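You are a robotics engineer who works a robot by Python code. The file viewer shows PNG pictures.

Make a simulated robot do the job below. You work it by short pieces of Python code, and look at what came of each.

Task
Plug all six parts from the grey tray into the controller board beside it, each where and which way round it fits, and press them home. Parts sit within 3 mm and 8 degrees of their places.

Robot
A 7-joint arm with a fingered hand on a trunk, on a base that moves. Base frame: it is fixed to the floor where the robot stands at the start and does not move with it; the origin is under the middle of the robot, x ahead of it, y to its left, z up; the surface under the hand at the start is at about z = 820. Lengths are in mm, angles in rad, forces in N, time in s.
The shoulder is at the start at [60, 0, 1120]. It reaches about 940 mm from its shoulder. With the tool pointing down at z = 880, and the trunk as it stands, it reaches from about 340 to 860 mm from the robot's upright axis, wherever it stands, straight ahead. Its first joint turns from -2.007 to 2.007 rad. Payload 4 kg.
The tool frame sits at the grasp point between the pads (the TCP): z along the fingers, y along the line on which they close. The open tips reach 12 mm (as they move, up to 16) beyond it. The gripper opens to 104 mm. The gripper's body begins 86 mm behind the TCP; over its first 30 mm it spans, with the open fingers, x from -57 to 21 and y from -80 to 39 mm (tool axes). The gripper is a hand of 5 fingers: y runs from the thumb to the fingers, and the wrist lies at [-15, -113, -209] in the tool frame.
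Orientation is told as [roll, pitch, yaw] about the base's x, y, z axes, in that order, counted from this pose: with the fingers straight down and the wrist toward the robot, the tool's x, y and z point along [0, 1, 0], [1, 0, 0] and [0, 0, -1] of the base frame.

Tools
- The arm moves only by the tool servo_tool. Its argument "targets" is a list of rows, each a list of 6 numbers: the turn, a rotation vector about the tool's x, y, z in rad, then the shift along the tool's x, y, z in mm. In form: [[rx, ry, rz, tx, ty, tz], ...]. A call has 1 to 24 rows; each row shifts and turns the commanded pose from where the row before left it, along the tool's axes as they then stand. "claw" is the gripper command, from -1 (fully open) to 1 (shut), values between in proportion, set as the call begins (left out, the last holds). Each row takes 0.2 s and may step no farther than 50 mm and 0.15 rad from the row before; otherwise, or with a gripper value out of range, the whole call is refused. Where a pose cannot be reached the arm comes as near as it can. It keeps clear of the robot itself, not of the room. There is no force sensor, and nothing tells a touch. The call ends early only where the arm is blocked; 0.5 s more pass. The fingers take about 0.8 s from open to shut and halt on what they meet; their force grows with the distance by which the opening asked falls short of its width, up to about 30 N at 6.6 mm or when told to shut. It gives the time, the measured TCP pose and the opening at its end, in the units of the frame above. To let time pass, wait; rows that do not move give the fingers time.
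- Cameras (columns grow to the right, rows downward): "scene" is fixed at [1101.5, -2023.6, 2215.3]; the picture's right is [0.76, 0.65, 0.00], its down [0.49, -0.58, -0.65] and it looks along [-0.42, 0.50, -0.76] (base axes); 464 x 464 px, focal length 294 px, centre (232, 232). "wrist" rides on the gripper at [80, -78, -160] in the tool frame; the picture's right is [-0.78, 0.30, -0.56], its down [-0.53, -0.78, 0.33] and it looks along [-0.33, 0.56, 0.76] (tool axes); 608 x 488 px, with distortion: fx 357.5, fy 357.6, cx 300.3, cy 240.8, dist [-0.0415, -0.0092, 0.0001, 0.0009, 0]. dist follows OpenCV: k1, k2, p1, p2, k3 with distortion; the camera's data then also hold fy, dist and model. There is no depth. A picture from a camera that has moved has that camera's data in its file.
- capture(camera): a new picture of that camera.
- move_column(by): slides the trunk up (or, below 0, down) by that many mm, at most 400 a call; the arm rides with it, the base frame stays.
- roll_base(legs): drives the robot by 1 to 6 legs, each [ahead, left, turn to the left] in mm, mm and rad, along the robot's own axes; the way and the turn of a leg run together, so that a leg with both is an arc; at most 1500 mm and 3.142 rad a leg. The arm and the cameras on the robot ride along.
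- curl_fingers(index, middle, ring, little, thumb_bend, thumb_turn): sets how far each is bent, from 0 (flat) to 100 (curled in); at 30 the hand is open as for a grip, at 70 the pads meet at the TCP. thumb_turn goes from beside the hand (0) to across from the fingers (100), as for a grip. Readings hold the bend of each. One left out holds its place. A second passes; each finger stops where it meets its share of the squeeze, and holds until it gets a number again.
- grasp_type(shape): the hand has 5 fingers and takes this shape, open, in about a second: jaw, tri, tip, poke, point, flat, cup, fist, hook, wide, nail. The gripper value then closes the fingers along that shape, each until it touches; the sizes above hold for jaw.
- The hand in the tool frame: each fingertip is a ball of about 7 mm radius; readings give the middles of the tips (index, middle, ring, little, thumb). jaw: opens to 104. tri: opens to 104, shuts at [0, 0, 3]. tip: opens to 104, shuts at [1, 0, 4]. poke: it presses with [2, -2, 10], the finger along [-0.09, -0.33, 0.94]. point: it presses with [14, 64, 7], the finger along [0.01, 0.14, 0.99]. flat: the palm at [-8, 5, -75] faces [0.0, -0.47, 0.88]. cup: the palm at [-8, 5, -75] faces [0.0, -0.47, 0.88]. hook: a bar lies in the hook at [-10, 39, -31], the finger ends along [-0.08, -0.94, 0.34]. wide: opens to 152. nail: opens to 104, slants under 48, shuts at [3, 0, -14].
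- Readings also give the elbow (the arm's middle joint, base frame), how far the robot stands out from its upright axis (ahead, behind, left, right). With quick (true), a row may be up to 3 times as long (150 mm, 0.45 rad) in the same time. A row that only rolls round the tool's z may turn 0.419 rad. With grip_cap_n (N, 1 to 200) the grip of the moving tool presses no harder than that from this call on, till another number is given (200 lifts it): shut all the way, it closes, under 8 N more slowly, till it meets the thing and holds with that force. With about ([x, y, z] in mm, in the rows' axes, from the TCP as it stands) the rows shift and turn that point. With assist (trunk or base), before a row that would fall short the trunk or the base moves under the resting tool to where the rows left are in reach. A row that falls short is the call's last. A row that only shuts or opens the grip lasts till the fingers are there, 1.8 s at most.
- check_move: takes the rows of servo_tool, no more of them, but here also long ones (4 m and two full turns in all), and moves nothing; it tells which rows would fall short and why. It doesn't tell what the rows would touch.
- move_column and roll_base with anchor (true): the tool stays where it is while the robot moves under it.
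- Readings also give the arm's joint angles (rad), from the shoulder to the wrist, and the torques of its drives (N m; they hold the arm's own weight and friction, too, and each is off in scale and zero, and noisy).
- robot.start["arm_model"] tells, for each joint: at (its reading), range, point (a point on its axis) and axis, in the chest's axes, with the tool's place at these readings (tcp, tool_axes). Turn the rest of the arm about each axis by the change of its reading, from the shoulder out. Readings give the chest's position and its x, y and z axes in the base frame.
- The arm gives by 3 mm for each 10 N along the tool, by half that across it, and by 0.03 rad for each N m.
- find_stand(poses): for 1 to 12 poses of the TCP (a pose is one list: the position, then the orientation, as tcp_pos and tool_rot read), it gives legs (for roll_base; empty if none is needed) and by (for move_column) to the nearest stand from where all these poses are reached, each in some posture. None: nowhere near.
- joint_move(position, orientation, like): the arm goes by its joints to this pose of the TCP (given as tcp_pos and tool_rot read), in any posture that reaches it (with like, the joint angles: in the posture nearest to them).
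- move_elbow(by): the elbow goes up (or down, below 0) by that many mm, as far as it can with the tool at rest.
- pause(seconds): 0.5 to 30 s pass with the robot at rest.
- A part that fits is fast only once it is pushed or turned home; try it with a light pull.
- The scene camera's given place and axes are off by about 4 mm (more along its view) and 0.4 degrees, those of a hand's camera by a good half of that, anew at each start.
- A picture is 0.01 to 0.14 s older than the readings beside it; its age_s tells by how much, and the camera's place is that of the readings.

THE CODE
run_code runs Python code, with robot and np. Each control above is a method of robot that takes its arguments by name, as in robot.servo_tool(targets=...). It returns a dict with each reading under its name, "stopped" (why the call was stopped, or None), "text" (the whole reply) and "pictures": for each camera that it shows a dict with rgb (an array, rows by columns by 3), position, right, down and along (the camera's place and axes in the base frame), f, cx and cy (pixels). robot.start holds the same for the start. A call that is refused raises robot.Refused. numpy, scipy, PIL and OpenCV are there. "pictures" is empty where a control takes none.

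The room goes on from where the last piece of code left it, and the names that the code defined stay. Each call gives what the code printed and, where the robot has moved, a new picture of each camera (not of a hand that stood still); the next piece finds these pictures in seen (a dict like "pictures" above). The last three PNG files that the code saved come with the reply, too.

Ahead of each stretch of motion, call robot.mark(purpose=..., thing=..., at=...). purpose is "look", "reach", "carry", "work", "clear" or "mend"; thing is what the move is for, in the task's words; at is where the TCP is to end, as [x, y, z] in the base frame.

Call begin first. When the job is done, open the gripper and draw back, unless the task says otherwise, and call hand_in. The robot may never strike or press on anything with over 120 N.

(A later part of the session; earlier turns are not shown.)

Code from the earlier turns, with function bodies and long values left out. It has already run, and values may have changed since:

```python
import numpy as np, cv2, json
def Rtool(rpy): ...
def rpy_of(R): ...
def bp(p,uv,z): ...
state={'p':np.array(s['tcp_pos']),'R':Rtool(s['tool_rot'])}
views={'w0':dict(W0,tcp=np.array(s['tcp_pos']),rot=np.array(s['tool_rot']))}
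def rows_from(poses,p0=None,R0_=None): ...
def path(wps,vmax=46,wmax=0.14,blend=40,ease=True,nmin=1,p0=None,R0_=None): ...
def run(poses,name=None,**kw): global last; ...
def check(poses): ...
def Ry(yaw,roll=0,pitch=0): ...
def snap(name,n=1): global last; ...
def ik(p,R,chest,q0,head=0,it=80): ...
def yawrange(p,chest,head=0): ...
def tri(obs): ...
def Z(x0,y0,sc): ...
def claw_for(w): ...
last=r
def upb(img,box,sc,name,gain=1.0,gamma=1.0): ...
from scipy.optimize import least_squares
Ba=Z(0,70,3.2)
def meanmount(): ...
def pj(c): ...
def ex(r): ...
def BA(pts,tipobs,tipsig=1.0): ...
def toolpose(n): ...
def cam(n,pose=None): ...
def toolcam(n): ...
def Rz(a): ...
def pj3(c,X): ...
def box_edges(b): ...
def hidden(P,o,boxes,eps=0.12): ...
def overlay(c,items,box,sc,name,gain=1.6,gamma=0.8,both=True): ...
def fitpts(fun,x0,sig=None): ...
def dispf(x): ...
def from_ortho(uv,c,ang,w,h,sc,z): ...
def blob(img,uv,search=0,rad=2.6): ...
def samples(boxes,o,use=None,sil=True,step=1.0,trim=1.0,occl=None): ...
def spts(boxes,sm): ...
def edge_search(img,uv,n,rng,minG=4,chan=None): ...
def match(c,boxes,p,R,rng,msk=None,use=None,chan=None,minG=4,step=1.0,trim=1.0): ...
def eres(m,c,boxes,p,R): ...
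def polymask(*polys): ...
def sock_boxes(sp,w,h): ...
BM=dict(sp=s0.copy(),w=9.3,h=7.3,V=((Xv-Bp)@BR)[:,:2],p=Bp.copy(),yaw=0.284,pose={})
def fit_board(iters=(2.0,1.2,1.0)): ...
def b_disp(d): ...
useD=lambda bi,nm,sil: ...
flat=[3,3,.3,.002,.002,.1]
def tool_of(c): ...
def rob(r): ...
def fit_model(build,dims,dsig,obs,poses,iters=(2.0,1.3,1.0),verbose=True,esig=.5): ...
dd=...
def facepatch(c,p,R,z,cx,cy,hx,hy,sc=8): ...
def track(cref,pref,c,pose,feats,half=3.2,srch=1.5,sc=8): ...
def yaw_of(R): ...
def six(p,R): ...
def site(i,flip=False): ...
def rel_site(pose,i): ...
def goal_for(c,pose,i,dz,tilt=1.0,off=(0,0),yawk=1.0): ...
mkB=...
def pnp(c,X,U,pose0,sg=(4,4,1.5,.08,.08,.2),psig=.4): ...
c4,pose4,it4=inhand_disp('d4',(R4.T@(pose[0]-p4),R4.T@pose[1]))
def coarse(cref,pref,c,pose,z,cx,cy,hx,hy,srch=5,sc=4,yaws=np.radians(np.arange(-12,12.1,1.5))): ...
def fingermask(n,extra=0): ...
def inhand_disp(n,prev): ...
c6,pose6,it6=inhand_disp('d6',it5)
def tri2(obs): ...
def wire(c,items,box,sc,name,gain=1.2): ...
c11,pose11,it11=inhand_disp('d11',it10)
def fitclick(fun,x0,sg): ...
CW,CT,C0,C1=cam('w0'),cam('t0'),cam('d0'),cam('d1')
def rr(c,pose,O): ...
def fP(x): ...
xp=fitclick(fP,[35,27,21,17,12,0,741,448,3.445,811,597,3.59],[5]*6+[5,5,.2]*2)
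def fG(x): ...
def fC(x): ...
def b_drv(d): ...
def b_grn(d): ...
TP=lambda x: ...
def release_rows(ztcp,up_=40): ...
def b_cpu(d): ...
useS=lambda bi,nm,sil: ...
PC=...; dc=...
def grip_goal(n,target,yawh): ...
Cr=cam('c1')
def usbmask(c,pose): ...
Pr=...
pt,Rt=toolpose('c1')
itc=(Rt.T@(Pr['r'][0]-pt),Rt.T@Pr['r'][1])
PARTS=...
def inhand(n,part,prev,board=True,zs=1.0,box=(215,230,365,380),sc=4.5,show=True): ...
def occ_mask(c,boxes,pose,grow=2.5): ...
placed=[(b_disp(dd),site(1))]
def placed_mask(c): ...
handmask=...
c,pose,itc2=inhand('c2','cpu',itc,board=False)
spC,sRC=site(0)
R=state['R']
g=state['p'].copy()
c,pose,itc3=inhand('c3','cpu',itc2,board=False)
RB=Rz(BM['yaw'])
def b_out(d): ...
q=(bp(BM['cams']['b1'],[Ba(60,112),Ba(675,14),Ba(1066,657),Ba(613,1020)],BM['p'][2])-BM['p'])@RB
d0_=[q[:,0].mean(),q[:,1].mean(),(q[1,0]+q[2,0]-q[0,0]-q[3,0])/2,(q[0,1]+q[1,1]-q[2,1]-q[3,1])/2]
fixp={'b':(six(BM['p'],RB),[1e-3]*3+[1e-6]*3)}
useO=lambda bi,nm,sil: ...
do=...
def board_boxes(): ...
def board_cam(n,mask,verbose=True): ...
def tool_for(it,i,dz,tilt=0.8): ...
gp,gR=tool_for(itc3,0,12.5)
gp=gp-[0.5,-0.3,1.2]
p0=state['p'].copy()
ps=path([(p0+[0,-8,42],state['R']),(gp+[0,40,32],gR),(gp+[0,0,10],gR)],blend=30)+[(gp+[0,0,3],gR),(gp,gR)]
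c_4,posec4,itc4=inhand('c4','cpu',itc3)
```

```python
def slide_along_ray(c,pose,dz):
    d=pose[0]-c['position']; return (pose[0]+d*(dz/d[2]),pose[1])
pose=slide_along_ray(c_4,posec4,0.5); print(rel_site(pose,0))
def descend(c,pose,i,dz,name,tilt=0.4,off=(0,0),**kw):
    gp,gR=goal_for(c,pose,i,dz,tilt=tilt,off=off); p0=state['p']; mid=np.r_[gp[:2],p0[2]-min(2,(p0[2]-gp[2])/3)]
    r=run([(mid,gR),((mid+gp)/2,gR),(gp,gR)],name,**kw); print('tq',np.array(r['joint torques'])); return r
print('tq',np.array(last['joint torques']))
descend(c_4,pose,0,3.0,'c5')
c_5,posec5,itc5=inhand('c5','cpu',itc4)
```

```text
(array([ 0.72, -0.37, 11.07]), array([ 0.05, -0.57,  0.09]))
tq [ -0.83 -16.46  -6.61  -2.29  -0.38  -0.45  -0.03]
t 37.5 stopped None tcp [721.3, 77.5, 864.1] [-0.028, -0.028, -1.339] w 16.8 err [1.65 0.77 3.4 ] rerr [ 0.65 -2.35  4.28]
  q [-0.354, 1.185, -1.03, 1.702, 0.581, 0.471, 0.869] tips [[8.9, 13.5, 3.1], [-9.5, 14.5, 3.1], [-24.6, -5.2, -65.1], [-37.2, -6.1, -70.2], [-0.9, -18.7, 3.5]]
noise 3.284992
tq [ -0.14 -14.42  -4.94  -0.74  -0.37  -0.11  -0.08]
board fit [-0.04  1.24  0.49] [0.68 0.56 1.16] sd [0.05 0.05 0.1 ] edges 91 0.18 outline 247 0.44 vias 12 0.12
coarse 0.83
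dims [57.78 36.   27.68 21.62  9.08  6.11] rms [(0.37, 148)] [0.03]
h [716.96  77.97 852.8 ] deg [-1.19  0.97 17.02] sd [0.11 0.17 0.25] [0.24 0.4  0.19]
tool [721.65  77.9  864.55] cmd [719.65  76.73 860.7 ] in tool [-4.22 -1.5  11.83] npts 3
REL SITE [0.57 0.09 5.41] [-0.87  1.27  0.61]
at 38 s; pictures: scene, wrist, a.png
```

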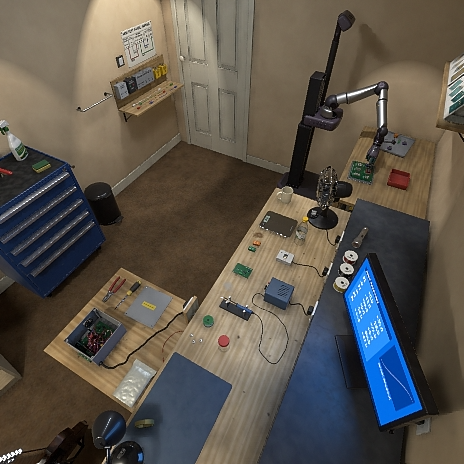

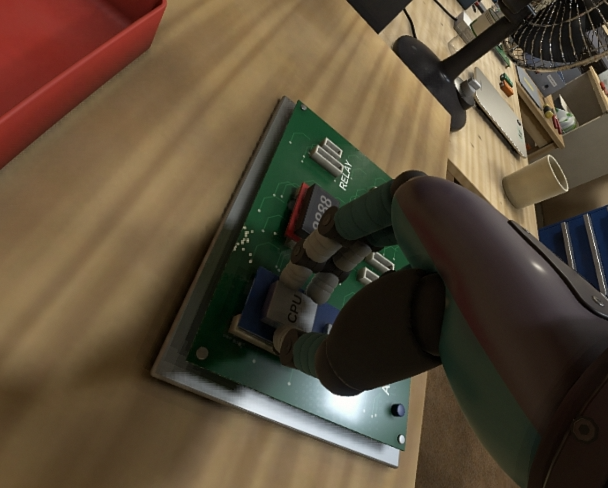

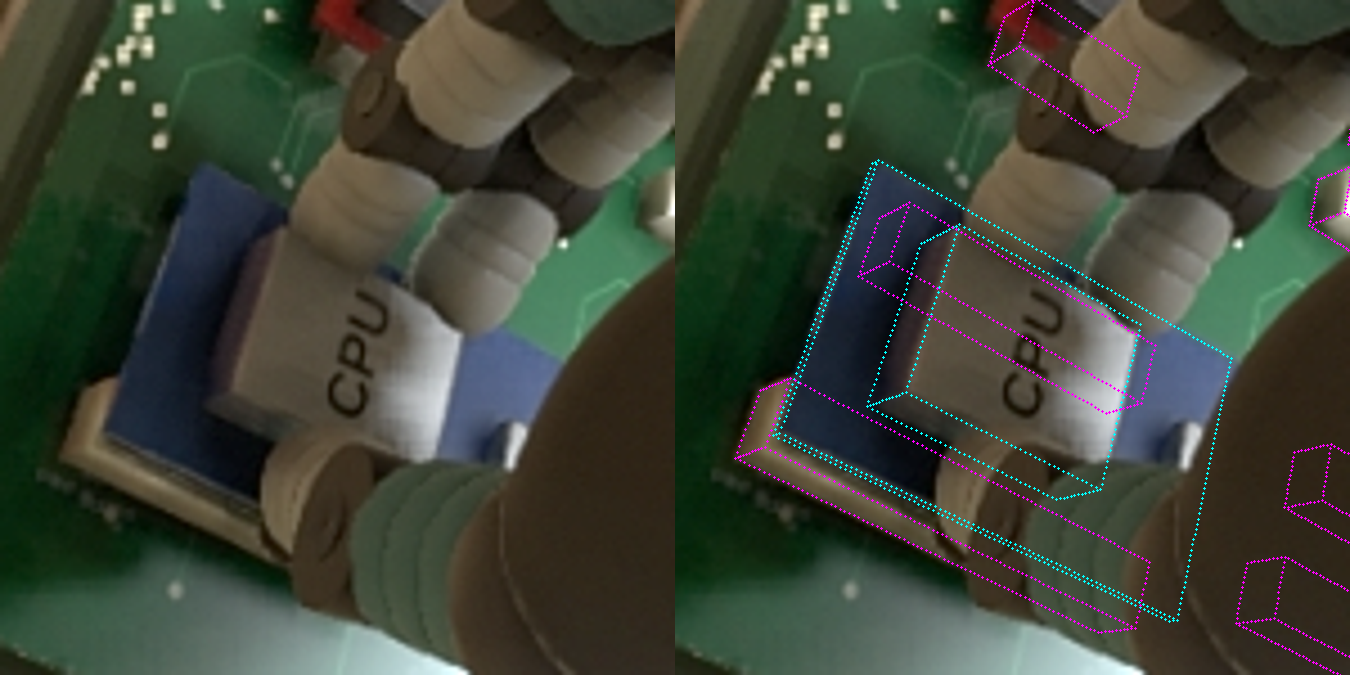

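```python
robot.mark(purpose="work",thing="CPU module",at=[721,77.5,858])
def press(d,name,dxy=(0,0),**kw):
    R=state['R']; p0=state['p'].copy(); n=max(1,int(np.ceil(d/4))); o=Rz(BM['yaw'])@np.r_[dxy,0]
    r=run([(p0+o*min(1,(k+1))+[0,0,-d*(k+1)/n],R) for k in range(n)],name,**kw); print('tq',np.array(r['joint torques'])); return r
press(7,'c6',(-.5,0))
c_6,posec6,itc6=inhand('c6','cpu',itc5)
```

```text
t 38.3 stopped None tcp [722.9, 77.6, 860.1] [-0.027, -0.032, -1.336] w 17.2 err [3.73 1.01 6.4 ] rerr [-3.01 -4.24  7.32]
  q [-0.349, 1.196, -1.023, 1.698, 0.585, 0.464, 0.873] tips [[9.1, 13.0, 3.9], [-9.5, 14.5, 3.1], [-24.6, -5.2, -65.1], [-37.2, -6.1, -70.2], [-0.9, -18.7, 3.5]]
noise 3.1186619
tq [  0.87 -12.76  -3.54   0.22  -0.11  -0.15  -0.12]
board fit [ 0.27  1.11 -0.44] [ 1.5   0.85 -0.11] sd [0.05 0.04 0.09] edges 81 0.24 outline 243 0.46 vias 13 0.14
coarse 0.83
dims [57.78 36.   27.68 21.62  9.08  6.11] rms [(0.33, 145)] [0.07]
h [716.88  77.78 848.26] deg [-0.69  0.29 17.27] sd [0.12 0.17 0.25] [0.25 0.4  0.2 ]
tool [721.86  77.76 860.06] cmd [719.17  76.59 853.7 ] in tool [-4.5  -1.52 11.89] npts 3
REL SITE [ 0.44 -0.08  0.88] [-0.58  0.48  0.85]
at 38 s; pictures: scene, wrist, a.png
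```

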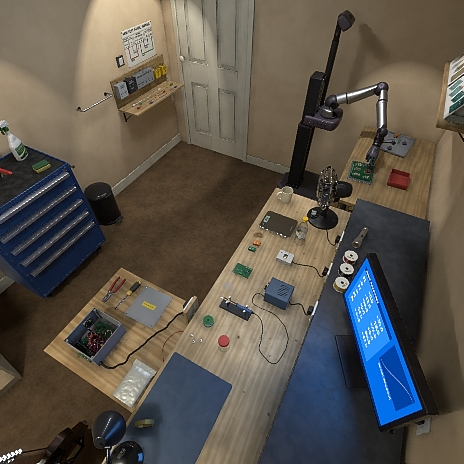

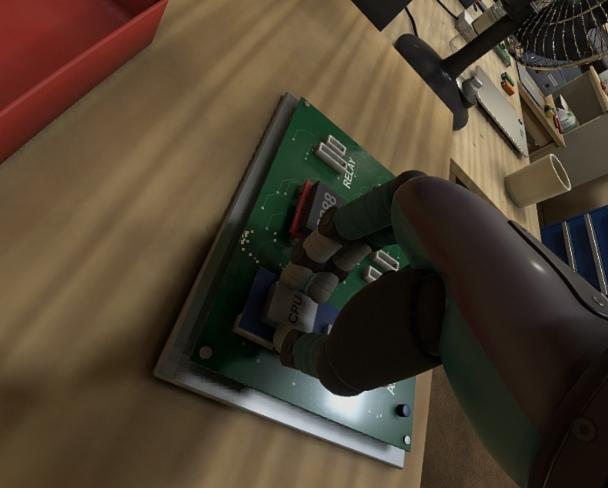

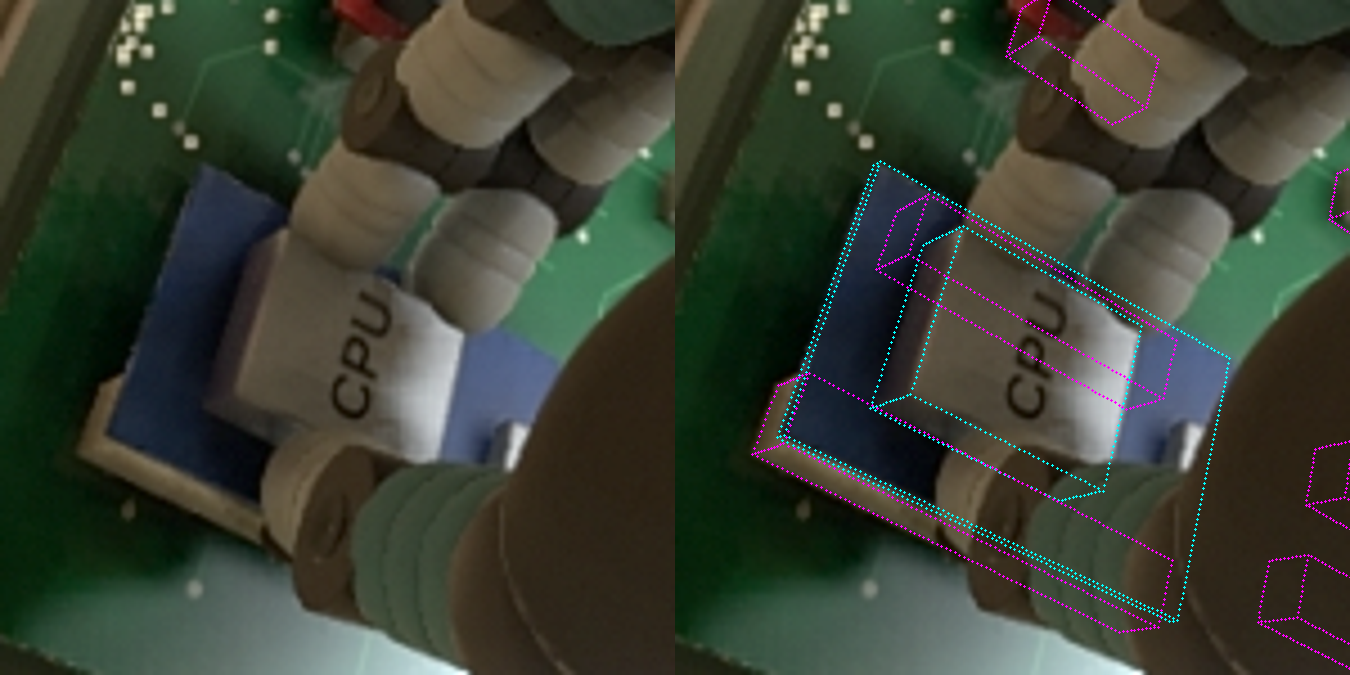

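```python
press(7,'c7',(-.5,0))
c_7,posec7,itc7=inhand('c7','cpu',itc6)
```

```text
t 39.1 stopped None tcp [720.9, 76.2, 858.6] [-0.016, -0.035, -1.34] w 19.0 err [ 2.21 -0.25 11.9 ] rerr [ -3.44 -15.62   3.67]
  q [-0.347, 1.199, -1.019, 1.7, 0.588, 0.452, 0.878] tips [[8.5, 12.4, 2.7], [-9.1, 13.6, 3.3], [-24.6, -5.2, -65.1], [-37.2, -6.1, -70.2], [-0.5, -19.0, 3.0]]
noise 2.499223
tq [ 0.25 -8.93  1.35  1.68  0.14  0.93 -0.41]
board fit [0.25 0.88 0.25] [ 0.46  0.75 -1.2 ] sd [0.05 0.05 0.09] edges 85 0.28 outline 249 0.45 vias 11 0.14
coarse 0.84
dims [57.78 36.   27.68 21.62  9.08  6.11] rms [(0.33, 145)] [0.07]
h [716.6   77.48 846.95] deg [-0.67 -1.45 17.23] sd [0.12 0.17 0.26] [0.25 0.38 0.19]
tool [721.94  76.96 858.94] cmd [718.69  76.45 846.7 ] in tool [-4.85 -2.15 12.02] npts 3
REL SITE [ 0.08 -0.28 -0.44] [-1.06 -1.19  0.82]
at 39 s; pictures: scene, wrist, a.png
```

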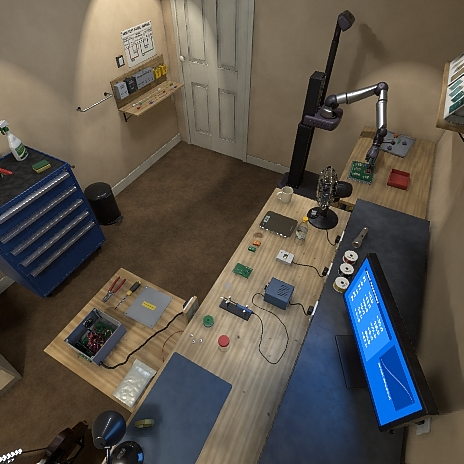

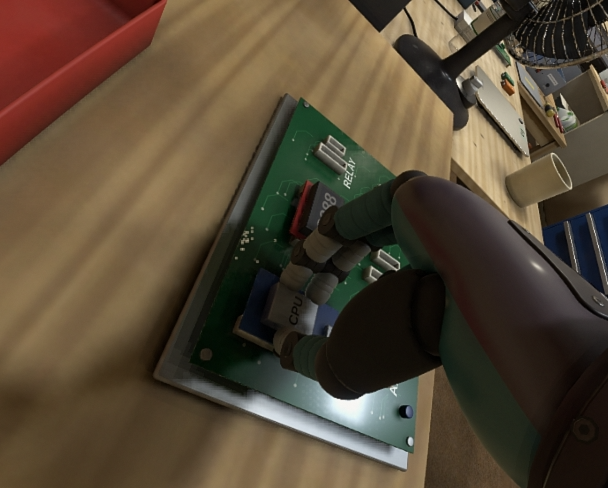

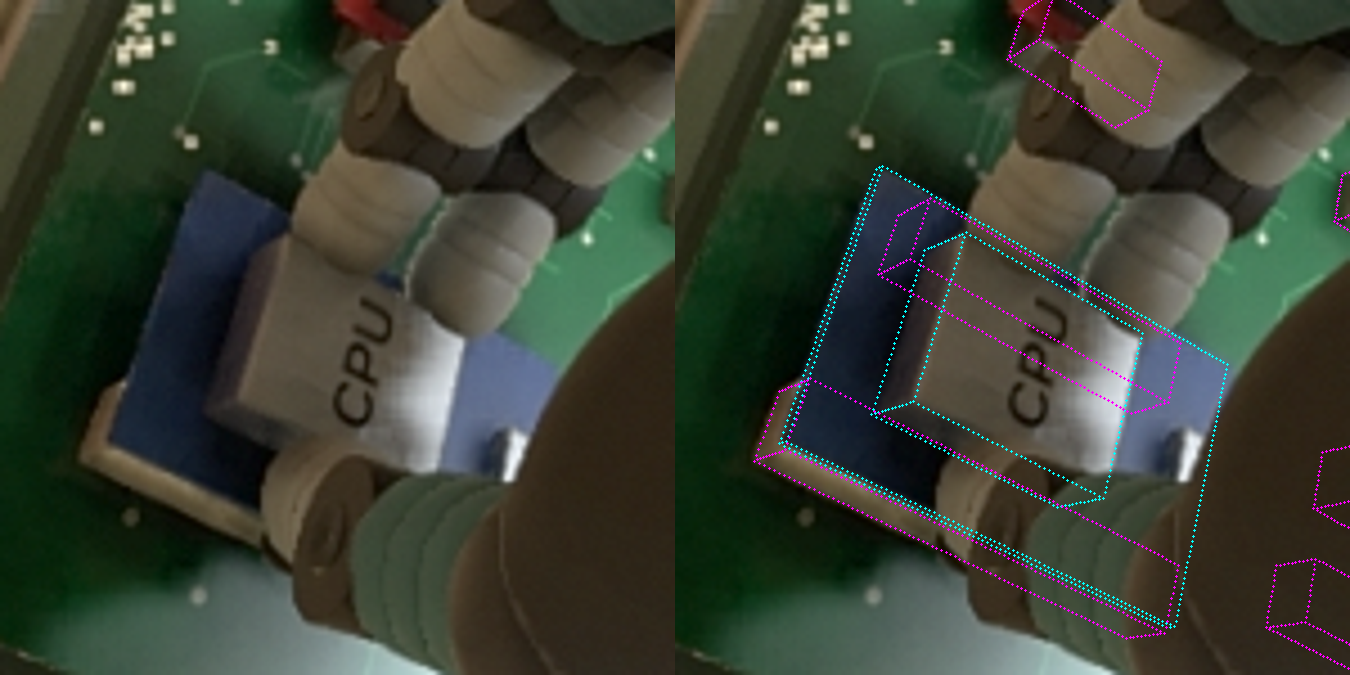

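```python
placed.append((b_cpu(dc),site(0)))
def leave_and_reach(ztcp,thing0,thing1,g,yawh,name,w0=30,w1=None,h=34,via=None):
    Rg=Ry(yawh); ps=release_rows(ztcp); pre=g+[0,0,h]; y0=rpy_of(state['R'])[2]
    wps=[(ps[-1][0]+[0,12,42],Ry(y0))]+(via or [])+[(pre+[0,-45,28],Rg),(pre,Rg)]
    ps2=path(wps,p0=ps[-1][0],R0_=ps[-1][1],blend=35)
    t=robot.check_move(targets=rows_from((ps+ps2)[:24]))['text']; print(len(ps2),t)
    if not t.startswith('every row'): return None
    robot.mark(purpose="clear",thing=thing0,at=ps[-1][0].tolist())
    run(ps,claw=claw_for(w0))
    robot.mark(purpose="reach",thing=thing1,at=g.tolist())
    return run(ps2,name,**({} if w1 is None else dict(claw=claw_for(w1))))
g=np.r_[xp[6:8],844.5]; yawh=xp[8]-1.5*np.pi; print(np.degrees(yawh))
r=leave_and_reach(858.5,"CPU module","near driver module",g,yawh,'p0',w0=30)
def b_drv(d): return [(0,0,d[0],d[1],-1.6,0),(d[5],0,d[2],d[3],0,d[4])]
its=[(b_drv(xp),*TP(xp[6:9]),(0,255,255))]
overlay(cam('p0'),its,(200,260,320,380),5.5,'a.png')
```

```text
-72.55057040747654
11 every row is in reach
fingertips at the last pose, as now bent (base frame): [[753.0, 438.0, 876.0], [736.0, 432.0, 876.0], [715.0, 445.0, 944.0], [704.0, 443.0, 949.0], [734.0, 466.0, 876.0]]
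t 40.2 stopped None tcp [718.6, 75.1, 873.7] [-0.029, -0.029, -1.337] w 31.0 err [-0.09 -1.35  1.2 ] rerr [-0.55 -1.61  6.26]
  q [-0.363, 1.164, -1.042, 1.712, 0.567, 0.482, 0.866] tips [[9.4, 20.6, 3.4], [-7.8, 21.0, 3.3], [-24.6, -8.1, -59.7], [-35.8, -8.2, -65.9], [-1.9, -22.7, 2.6]]
t 43.0 stopped None tcp [739.7, 447.3, 879.0] [0.001, -0.002, -1.267] w 29.8 err [-0.94 -0.57  0.5 ] rerr [-1.61 -1.55 -0.75]
  q [-0.974, 1.311, -1.141, 1.363, 0.517, 1.068, 1.491] tips [[8.5, 22.2, 3.7], [-7.9, 21.2, 4.1], [-25.1, -7.5, -55.5], [-36.1, -8.5, -61.5], [-1.9, -22.7, 2.6]]
noise 5.5070925
at 43 s; pictures: scene, wrist, a.png
```

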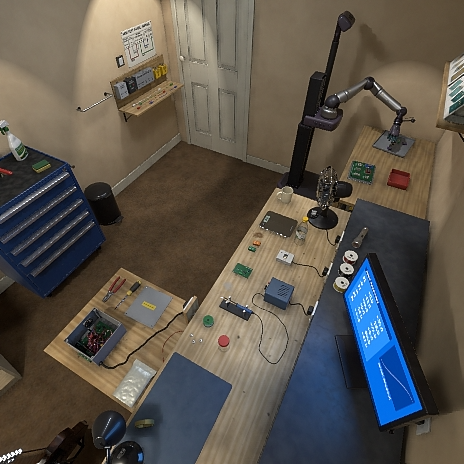

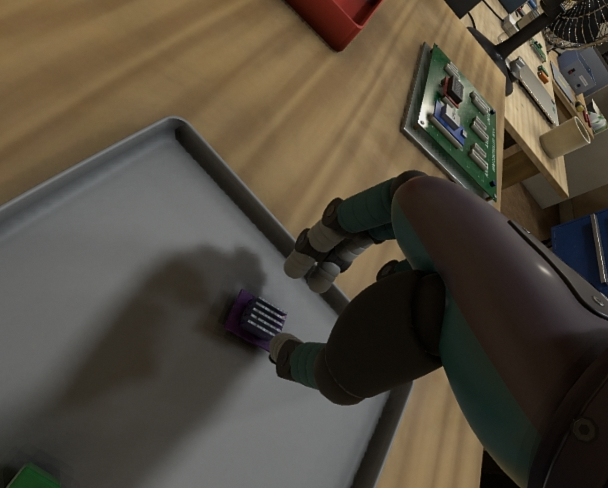

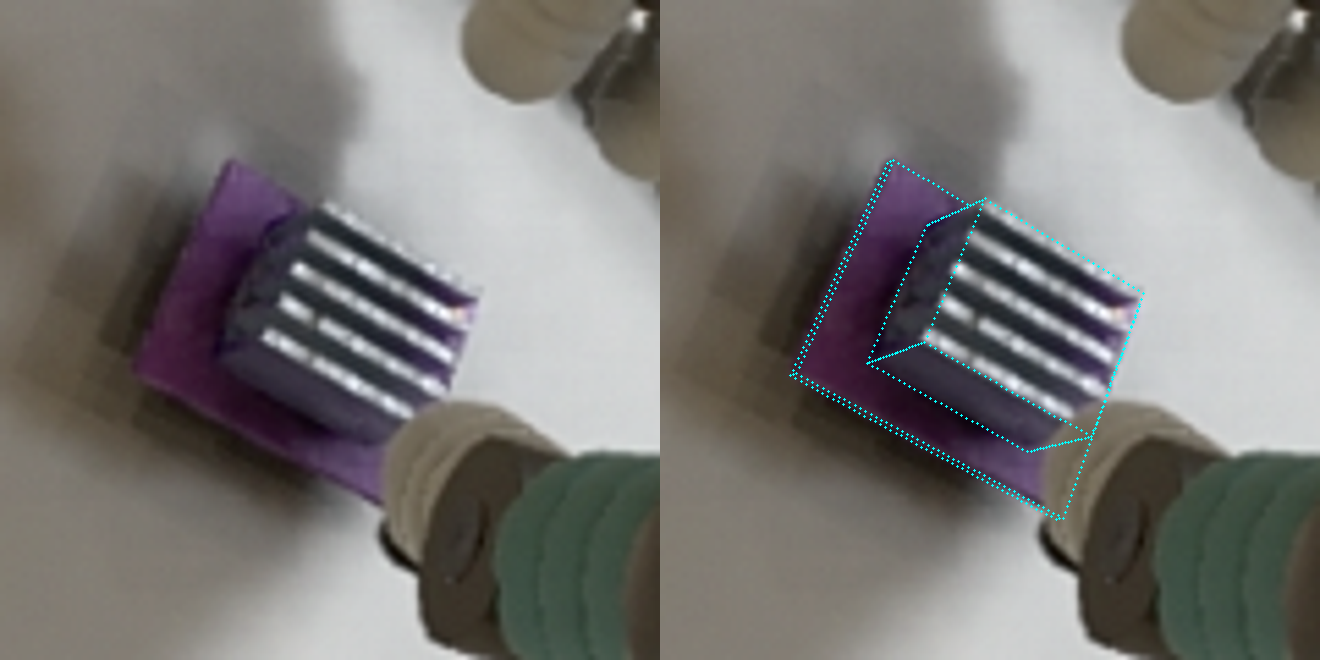

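```python
v,_=snap('p0',6); Cp=cam('p0')
useP=lambda bi,nm,sil: (bi==0 and sil) or (bi==1 and nm in('t0','t2') and sil)
P1=np.r_[xp[6:8],832.6,0,0,xp[8]];P2=np.r_[xp[9:11],832.6,0,0,xp[11]]
dp,PD,M=fit_model(b_drv,xp[:6],[1,1,.01,.5,.5,.01],
  [dict(c=C0,k='a0',use=useP),dict(c=CT,k='at',use=useP),dict(c=Cp,k='ap',use=useP,mask=fingermask('p0')),dict(c=C0,k='b0',use=useP),dict(c=C1,k='b1',use=useP)],
  {'a0':(P1,flat),'at':(P1,flat),'ap':(P1,flat),'b0':(P2,flat),'b1':(P2,flat)})
pt,Rt=toolpose('p0'); print('tool',pt)
yawh=yaw_of(PD['ap'][1])+np.pi/2
g=PD['ap'][0]-Ry(yawh)@[0.3,-.7,0]; g[2]=844.5
gp,gR=grip_goal('p0',g,yawh); print(g,gp,np.degrees(yawh))
ps=path([(gp+[0,0,12],gR)],vmax=16,ease=False)+[(gp+[0,0,4],gR),(gp,gR)]
r=run(ps,'p1',claw=claw_for(25))
v,_=snap('p1',6); Cr=cam('p1')
_,Pr,M=fit_model(b_drv,dp,[1e-3]*6,[dict(c=Cr,k='r',use=useP,mask=fingermask('p1'))],{'r':(six(*PD['ap']),flat)},iters=(3,2,1.2,1))
pt,Rt=toolpose('p1'); itp=(Rt.T@(Pr['r'][0]-pt),Rt.T@Pr['r'][1]); print('tool',pt,'in tool',itp[0])
overlay(Cr,[(b_drv(dp),*Pr['r'],(0,255,255))],(235,245,345,360),6,'a.png')
```

```text
noise 3.3717194
dims [35.89 26.83 21.84 18.87 11.33 -0.07] rms [(0.29, 201), (0.37, 110), (0.5, 145), (0.3, 179), (0.4, 174)] []
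a0 [740.65 447.85 832.92] deg [ -0.01  -0.   197.39] sd [0.05 0.06 0.26] [0.11 0.11 0.14]
at [740.82 448.24 832.3 ] deg [ -0.03  -0.   197.78] sd [0.07 0.23 0.29] [0.11 0.11 0.3 ]
ap [740.91 447.84 832.45] deg [ -0.06   0.   197.4 ] sd [0.08 0.13 0.27] [0.11 0.11 0.22]
b0 [812.14 597.66 832.71] deg [ -0.08  -0.02 205.71] sd [0.12 0.14 0.27] [0.11 0.11 0.16]
b1 [812.24 597.58 832.66] deg [ -0.     0.04 205.85] sd [0.2  0.05 0.25] [0.11 0.11 0.17]
tool [740.12 447.1  879.09]
[740.83 447.09 844.5 ] [741.36 447.86 843.91] -72.59696236688784
t 44.3 stopped None tcp [740.6, 448.8, 843.8] [0.001, 0.0, -1.267] w 23.5 err [-0.76  0.94 -0.11] rerr [ 0.3  -0.95  0.06]
  q [-0.956, 1.368, -1.103, 1.346, 0.538, 1.028, 1.522] tips [[8.8, 19.2, 4.1], [-8.8, 19.9, 3.8], [-25.5, -7.4, -54.9], [-36.1, -8.5, -61.5], [-0.3, -19.8, 2.8]]
noise 1.0963585
noise 1.6543272
dims [35.89 26.83 21.84 18.87 11.33 -0.07] rms [(0.46, 111)] []
r [740.92 447.91 832.27] deg [  -0.07    0.02 -163.95] sd [0.09 0.15 0.24] [0.11 0.11 0.3 ]
tool [741.15 447.76 843.61] in tool [-0.18 -0.21 11.34]
at 44 s; pictures: scene, wrist, a.png
```

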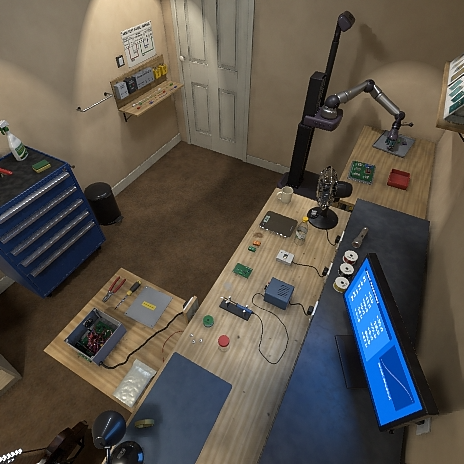

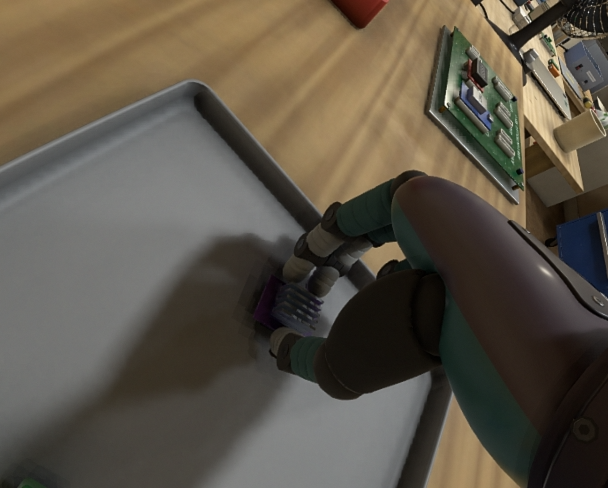

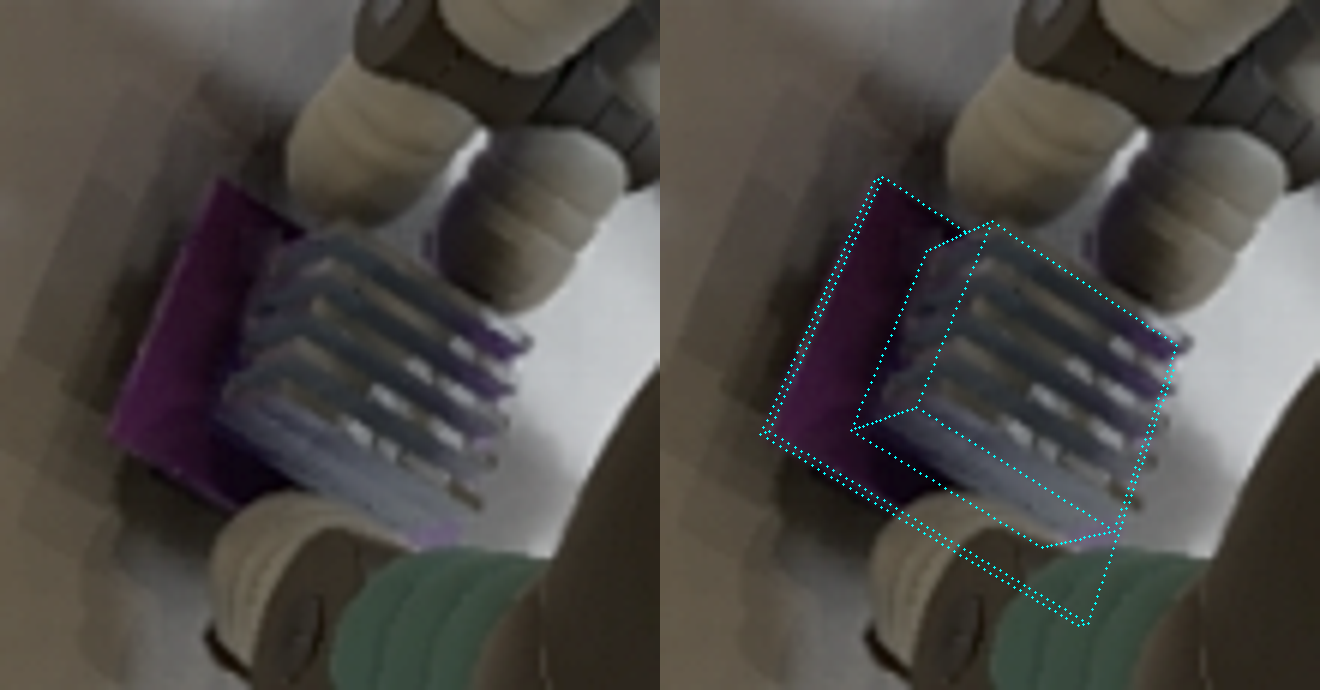

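```python
def b_drv(d): return [(0,0,d[0],d[1],-1.6,0)]+[(0,k*(d[3]-d[5])/4,d[2],d[5],0,d[4]) for k in range(-2,3)]
useP=lambda bi,nm,sil: (bi==0 and sil)
dp=np.array([35.85,26.85,21.84,17.43,14.13,1.4])
_,Pr,M=fit_model(b_drv,dp,[1e-3]*6,[dict(c=Cr,k='r',use=useP,mask=fingermask('p1')|polymask([(290,280),(335,295),(330,345),(275,325)]))],{'r':(six(*PD['ap']),[3,3,.3,.002,.002,.006])},iters=(3,2,1.2,1))
itp=(Rt.T@(Pr['r'][0]-pt),Rt.T@Pr['r'][1]); print('in tool',itp[0])
overlay(Cr,[(b_drv(dp),*Pr['r'],(0,255,255))],(245,265,335,345),7.5,'b.png',2.2)
overlay(C1,[(b_drv(dp),*PD['b1'],(0,255,255))],(212,140,287,220),8.5,'c.png',1.5)
R=state['R']; g=state['p'].copy()
r=run([(g,R)]*3,claw=1.0,grip_cap_n=12)
spA,sRA=site(3)
robot.mark(purpose="carry",thing="near driver module",at=(spA+[0,0,11.5]).tolist())
r=run([(g+[0,0,6],R),(g+[0,0,16],R)],'p2')
overlay(cam('p2'),[(b_drv(dp),toolpose('p2')[0]+toolpose('p2')[1]@itp[0],toolpose('p2')[1]@itp[1],(0,255,255))],(245,265,335,345),7.5,'a.png',2.2)
```

```text
dims [35.85 26.85 21.84 17.43 14.13  1.4 ] rms [(0.15, 63)] []
r [741.23 447.71 832.39] deg [  -0.04    0.01 -162.51] sd [0.09 0.16 0.27] [0.11 0.11 0.28]
in tool [ 0.06  0.08 11.22]
t 45.7 stopped None tcp [740.6, 449.0, 844.3] [0.001, 0.0, -1.267] w 11.5 err [-0.76  1.14  0.39] rerr [ 0.3  -0.95  0.06]
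  q [-0.956, 1.368, -1.103, 1.344, 0.538, 1.028, 1.522] tips [[8.6, 11.7, 4.1], [-7.8, 13.8, 3.9], [-24.0, -7.3, -61.9], [-35.7, -7.0, -66.7], [0.0, -15.0, 2.5]]
t 46.6 stopped None tcp [740.8, 447.9, 859.3] [0.001, 0.0, -1.267] w 11.4 err [-0.56  0.04 -0.61] rerr [ 0.3  -0.95  0.06]
  q [-0.962, 1.34, -1.115, 1.349, 0.524, 1.047, 1.511] tips [[8.6, 11.7, 4.1], [-8.5, 14.6, 4.8], [-25.4, -6.1, -64.8], [-36.9, -5.1, -69.5], [0.0, -15.0, 2.5]]
noise 1.3231927
at 47 s; pictures: scene, wrist, b.png, c.png, a.png
```

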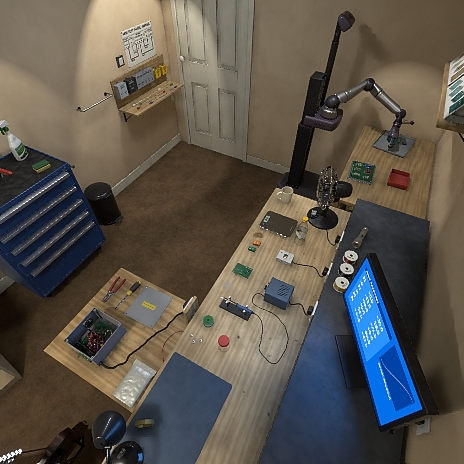

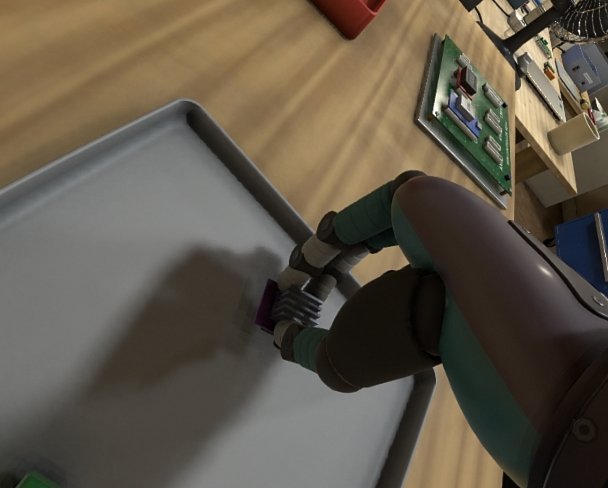

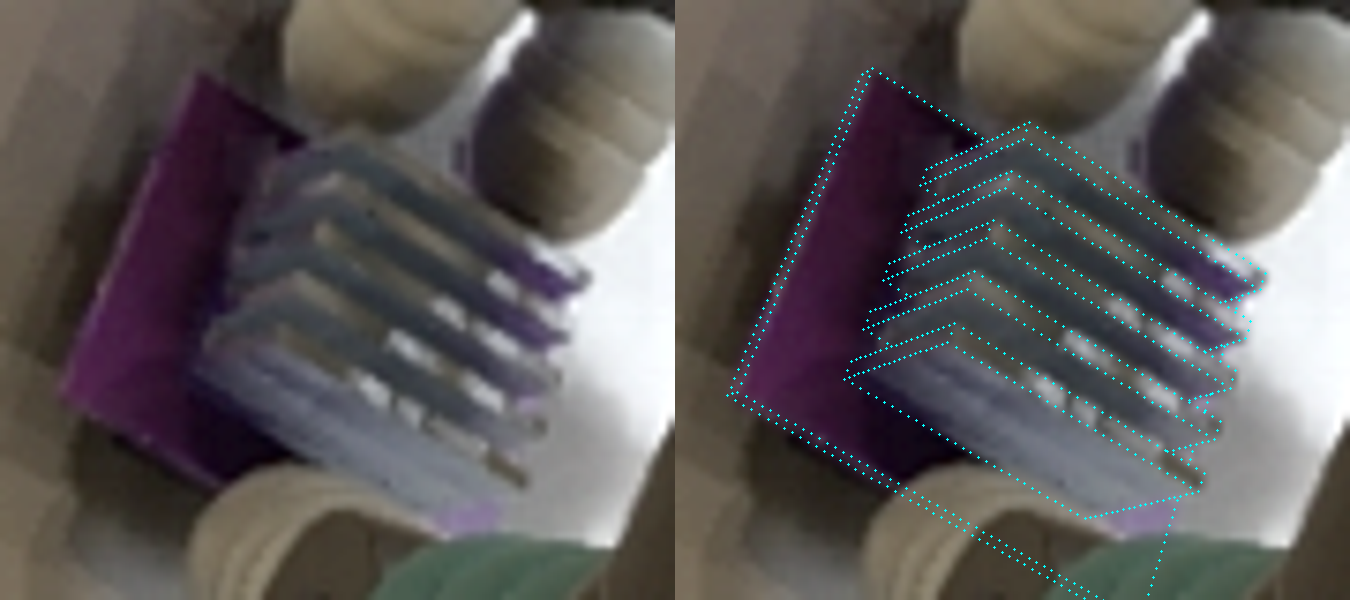

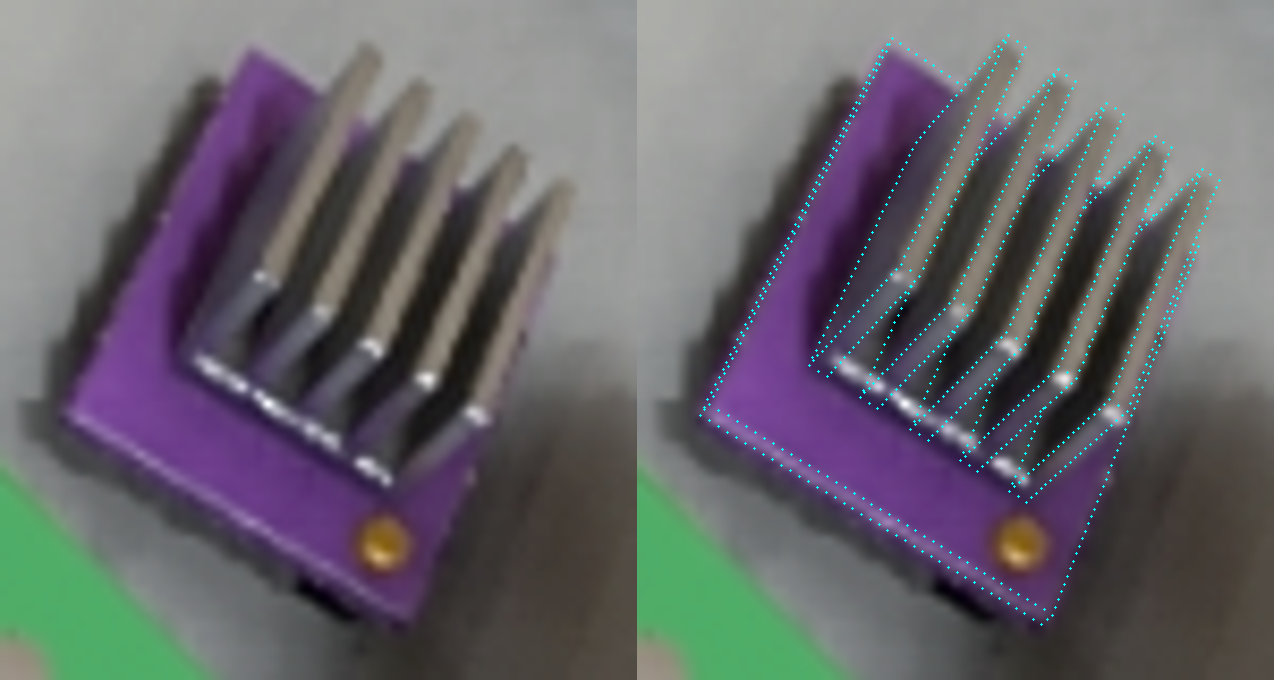

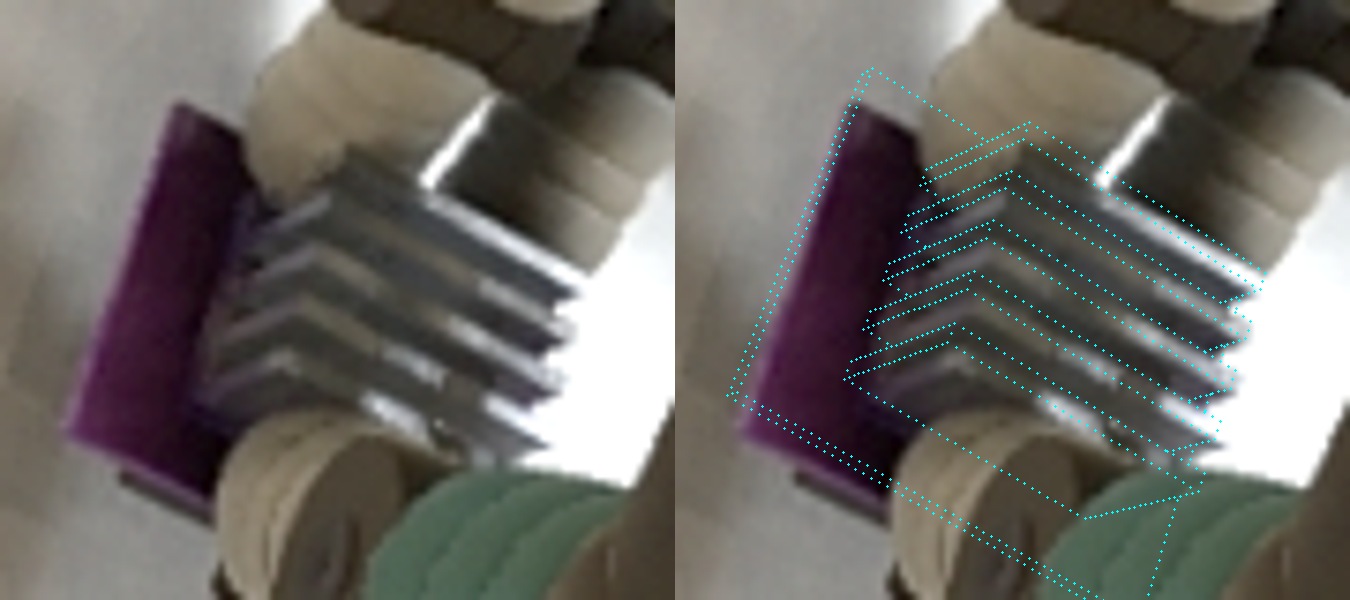

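```python
def drv_pts(sx):
    """sx: sign of the part's x end that faces the camera; returns PCB corners (finger side, thumb side) and fin corners from finger side to thumb side"""
    a,b,la,lb,h,t=dp; sy=-sx
    return [(sx*a/2,sy*b/2,0),(sx*a/2,-sy*b/2,-.8)],[(sx*la/2,sy*(k*(lb-t)/4+t/2),h) for k in(2,1,0,-1,-2)],[(-sx*la/2,sy*(k*(lb-t)/4),h) for k in(2,1,0,-1,-2)]
def inhand_drv(n,prev,i,X,U,board=True,zs=.5,ts=.05,psig=.4):
    if board:
        c0=cam(n); p,R=tool_of(c0); pose=(p+R@prev[0],R@prev[1])
        c=board_cam(n,occ_mask(c0,b_drv(dp),pose,3)|handmask|fingermask(n,4)|placed_mask(c0))
    else: c=cam(n)
    p,R=tool_of(c); pose=(p+R@prev[0],R@prev[1]); pr=six(*pose)
    pose=pnp(c,X,U,pose,sg=(4,4,zs,ts,ts,.2)); x1=six(*pose); x1[2]=pr[2]
    mk=fingermask(n)|occ_mask(c,[(0,0,dp[2],dp[3],0,dp[4])],pose,.3)
    _,P3,M=fit_model(b_drv,dp,[1e-3]*6,[dict(c=c,k='h',use=useP,mask=mk,pts=(np.array(X),np.array(U)),psig=psig)],{'h':(np.r_[six(*pose)[:2],pr[2],six(*pose)[3:]],[3,3,zs,ts,ts,.1])},iters=(2,1.5,1.2,1)); pose=P3['h']
    it=(R.T@(pose[0]-p),R.T@pose[1]); print('tool',p,'cmd',state['p'],'in tool',it[0])
    items=[(b_drv(dp),*pose,(0,255,255))]
    if board: print('REL SITE',*rel_site(pose,i)); items.append((board_boxes(),BM['p'],Rz(BM['yaw']),(255,0,255)))
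    overlay(c,items,(235,260,335,355),6.7,'a.png',2.0)
    return c,pose,it
Ga=Z(245,265,7.5); pc_,fn,ff=drv_pts(-1)
Xp=pc_+fn; Up=[Ga(178,98),Ga(64,435),Ga(348,143),Ga(333,192),Ga(317,243),Ga(300,295),Ga(284,349)]
c,pose,itp2=inhand_drv('p2',itp,3,Xp,Up,board=False)
gp,gR=tool_for(itp2,3,12.0); gp=gp-[0.5,0,0.8]; print(gp,np.degrees(rpy_of(gR)))
p0=state['p'].copy(); y0=rpy_of(state['R'])[2]; y1=rpy_of(gR)[2]
pa=p0+[0,-8,42]; pb=gp+[0,25,42]
wps=[(pa,Ry(y0+.1))]+[(pa+(pb-pa)*t,Ry(y0+.1+(y1-y0-.1)*t)) for t in(.33,.66)]+[(pb,gR),(gp+[0,0,10],gR)]
ps=path(wps,blend=30,wmax=.145)+[(gp+[0,0,3],gR),(gp,gR)]
print(len(ps)); print(robot.check_move(targets=rows_from(ps[1::2]+[ps[-1]]))['text'])
```

```text
pnp rms 0.16
dims [35.85 26.85 21.84 17.43 14.13  1.4 ] rms [(0.3, 59)] [0.47]
h [739.97 447.14 847.65] deg [   0.55    2.69 -158.18] sd [0.12 0.27 0.44] [0.56 0.45 0.4 ]
tool [741.49 447.33 859.54] cmd [741.36 447.86 859.91] in tool [-1.51 -0.26 11.89]
[651.83  53.76 870.53] [  1.89  -1.02 102.  ]
26
every row is in reach
fingertips at the last pose, as now bent (base frame): [[641.0, 64.0, 867.0], [657.0, 69.0, 866.0], [680.0, 54.0, 935.0], [692.0, 55.0, 940.0], [655.0, 39.0, 868.0]]
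at 47 s; pictures: scene, wrist, a.png
```

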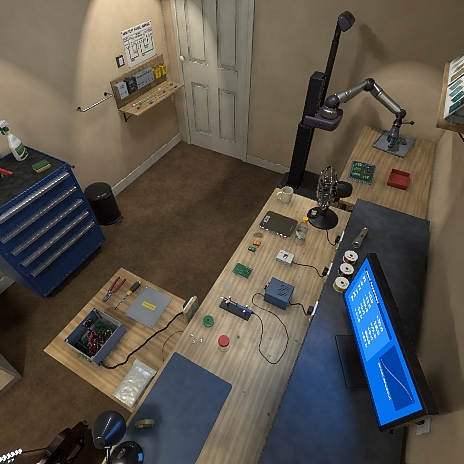

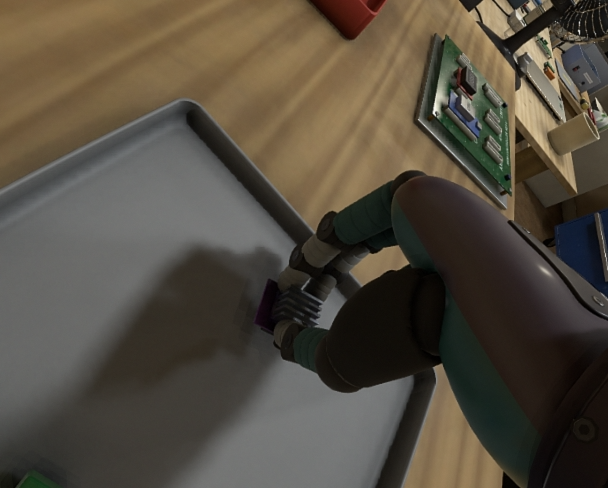

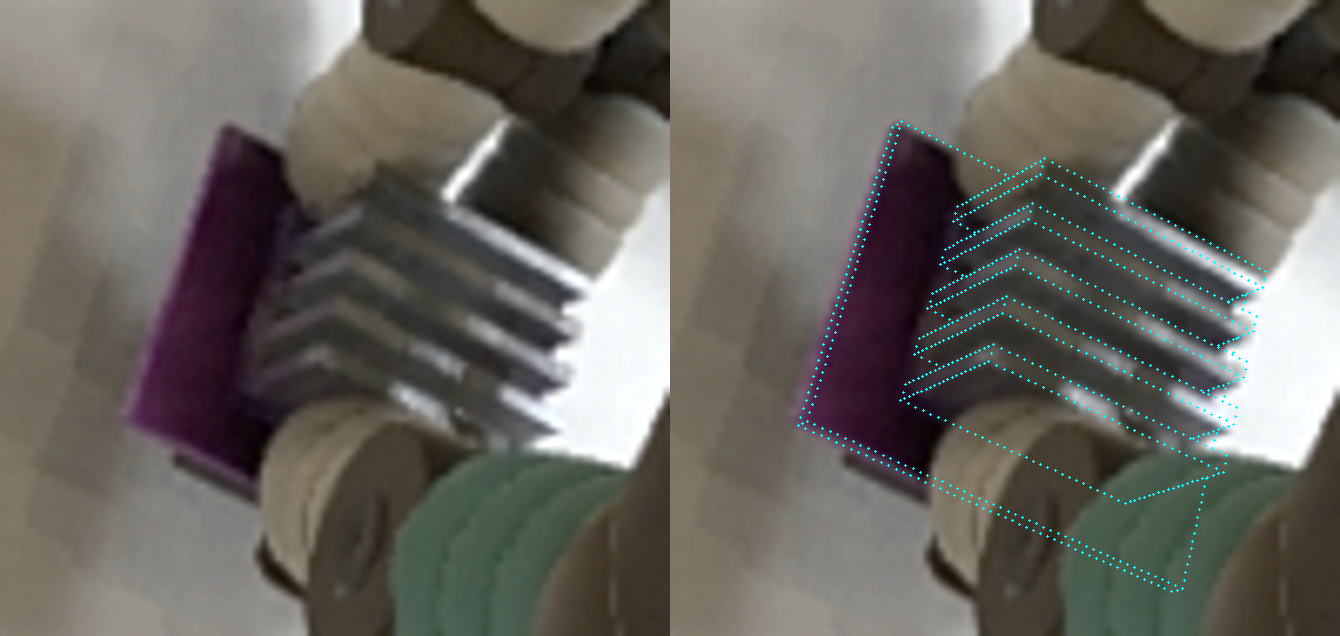

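```python
pa=p0+[0,-10,45]; pb=gp+[0,22,45]; ya,yb=y0+.2,y1-.2
wps=[(pa,Ry(ya))]+[(pa+(pb-pa)*t,Ry(ya+(yb-ya)*t)) for t in(.33,.66,1)]+[(gp+[0,0,12],gR)]
ps=path(wps,blend=30,wmax=.148)+[(gp+[0,0,3],gR),(gp,gR)]
print(len(ps), max(np.linalg.norm(r_[:3]) for r_ in rows_from(ps)))
if len(ps)>24:
    ps=path(wps[:-1]+[(gp+[0,0,6],gR)],blend=30,wmax=.149)+[(gp,gR)]; print(len(ps))
r=run(ps,'p3')
upb(views['p3']['rgb'],(235,260,335,355),11,'b.png',2.2,.8)
```

```text
24 0.14774927086040213
t 52.8 stopped None tcp [652.7, 53.3, 870.2] [0.031, -0.017, 1.781] w 12.4 err [ 0.87 -0.46 -0.33] rerr [-0.44 -2.19  0.78]
  q [1.398, 1.461, 1.299, 1.26, -0.737, 1.531, -1.838] tips [[8.6, 11.7, 4.1], [-9.1, 12.3, 4.0], [-25.3, -3.8, -65.7], [-37.1, -5.8, -71.7], [0.0, -15.0, 2.5]]
noise 2.0178244
at 53 s; pictures: scene, wrist, b.png
```

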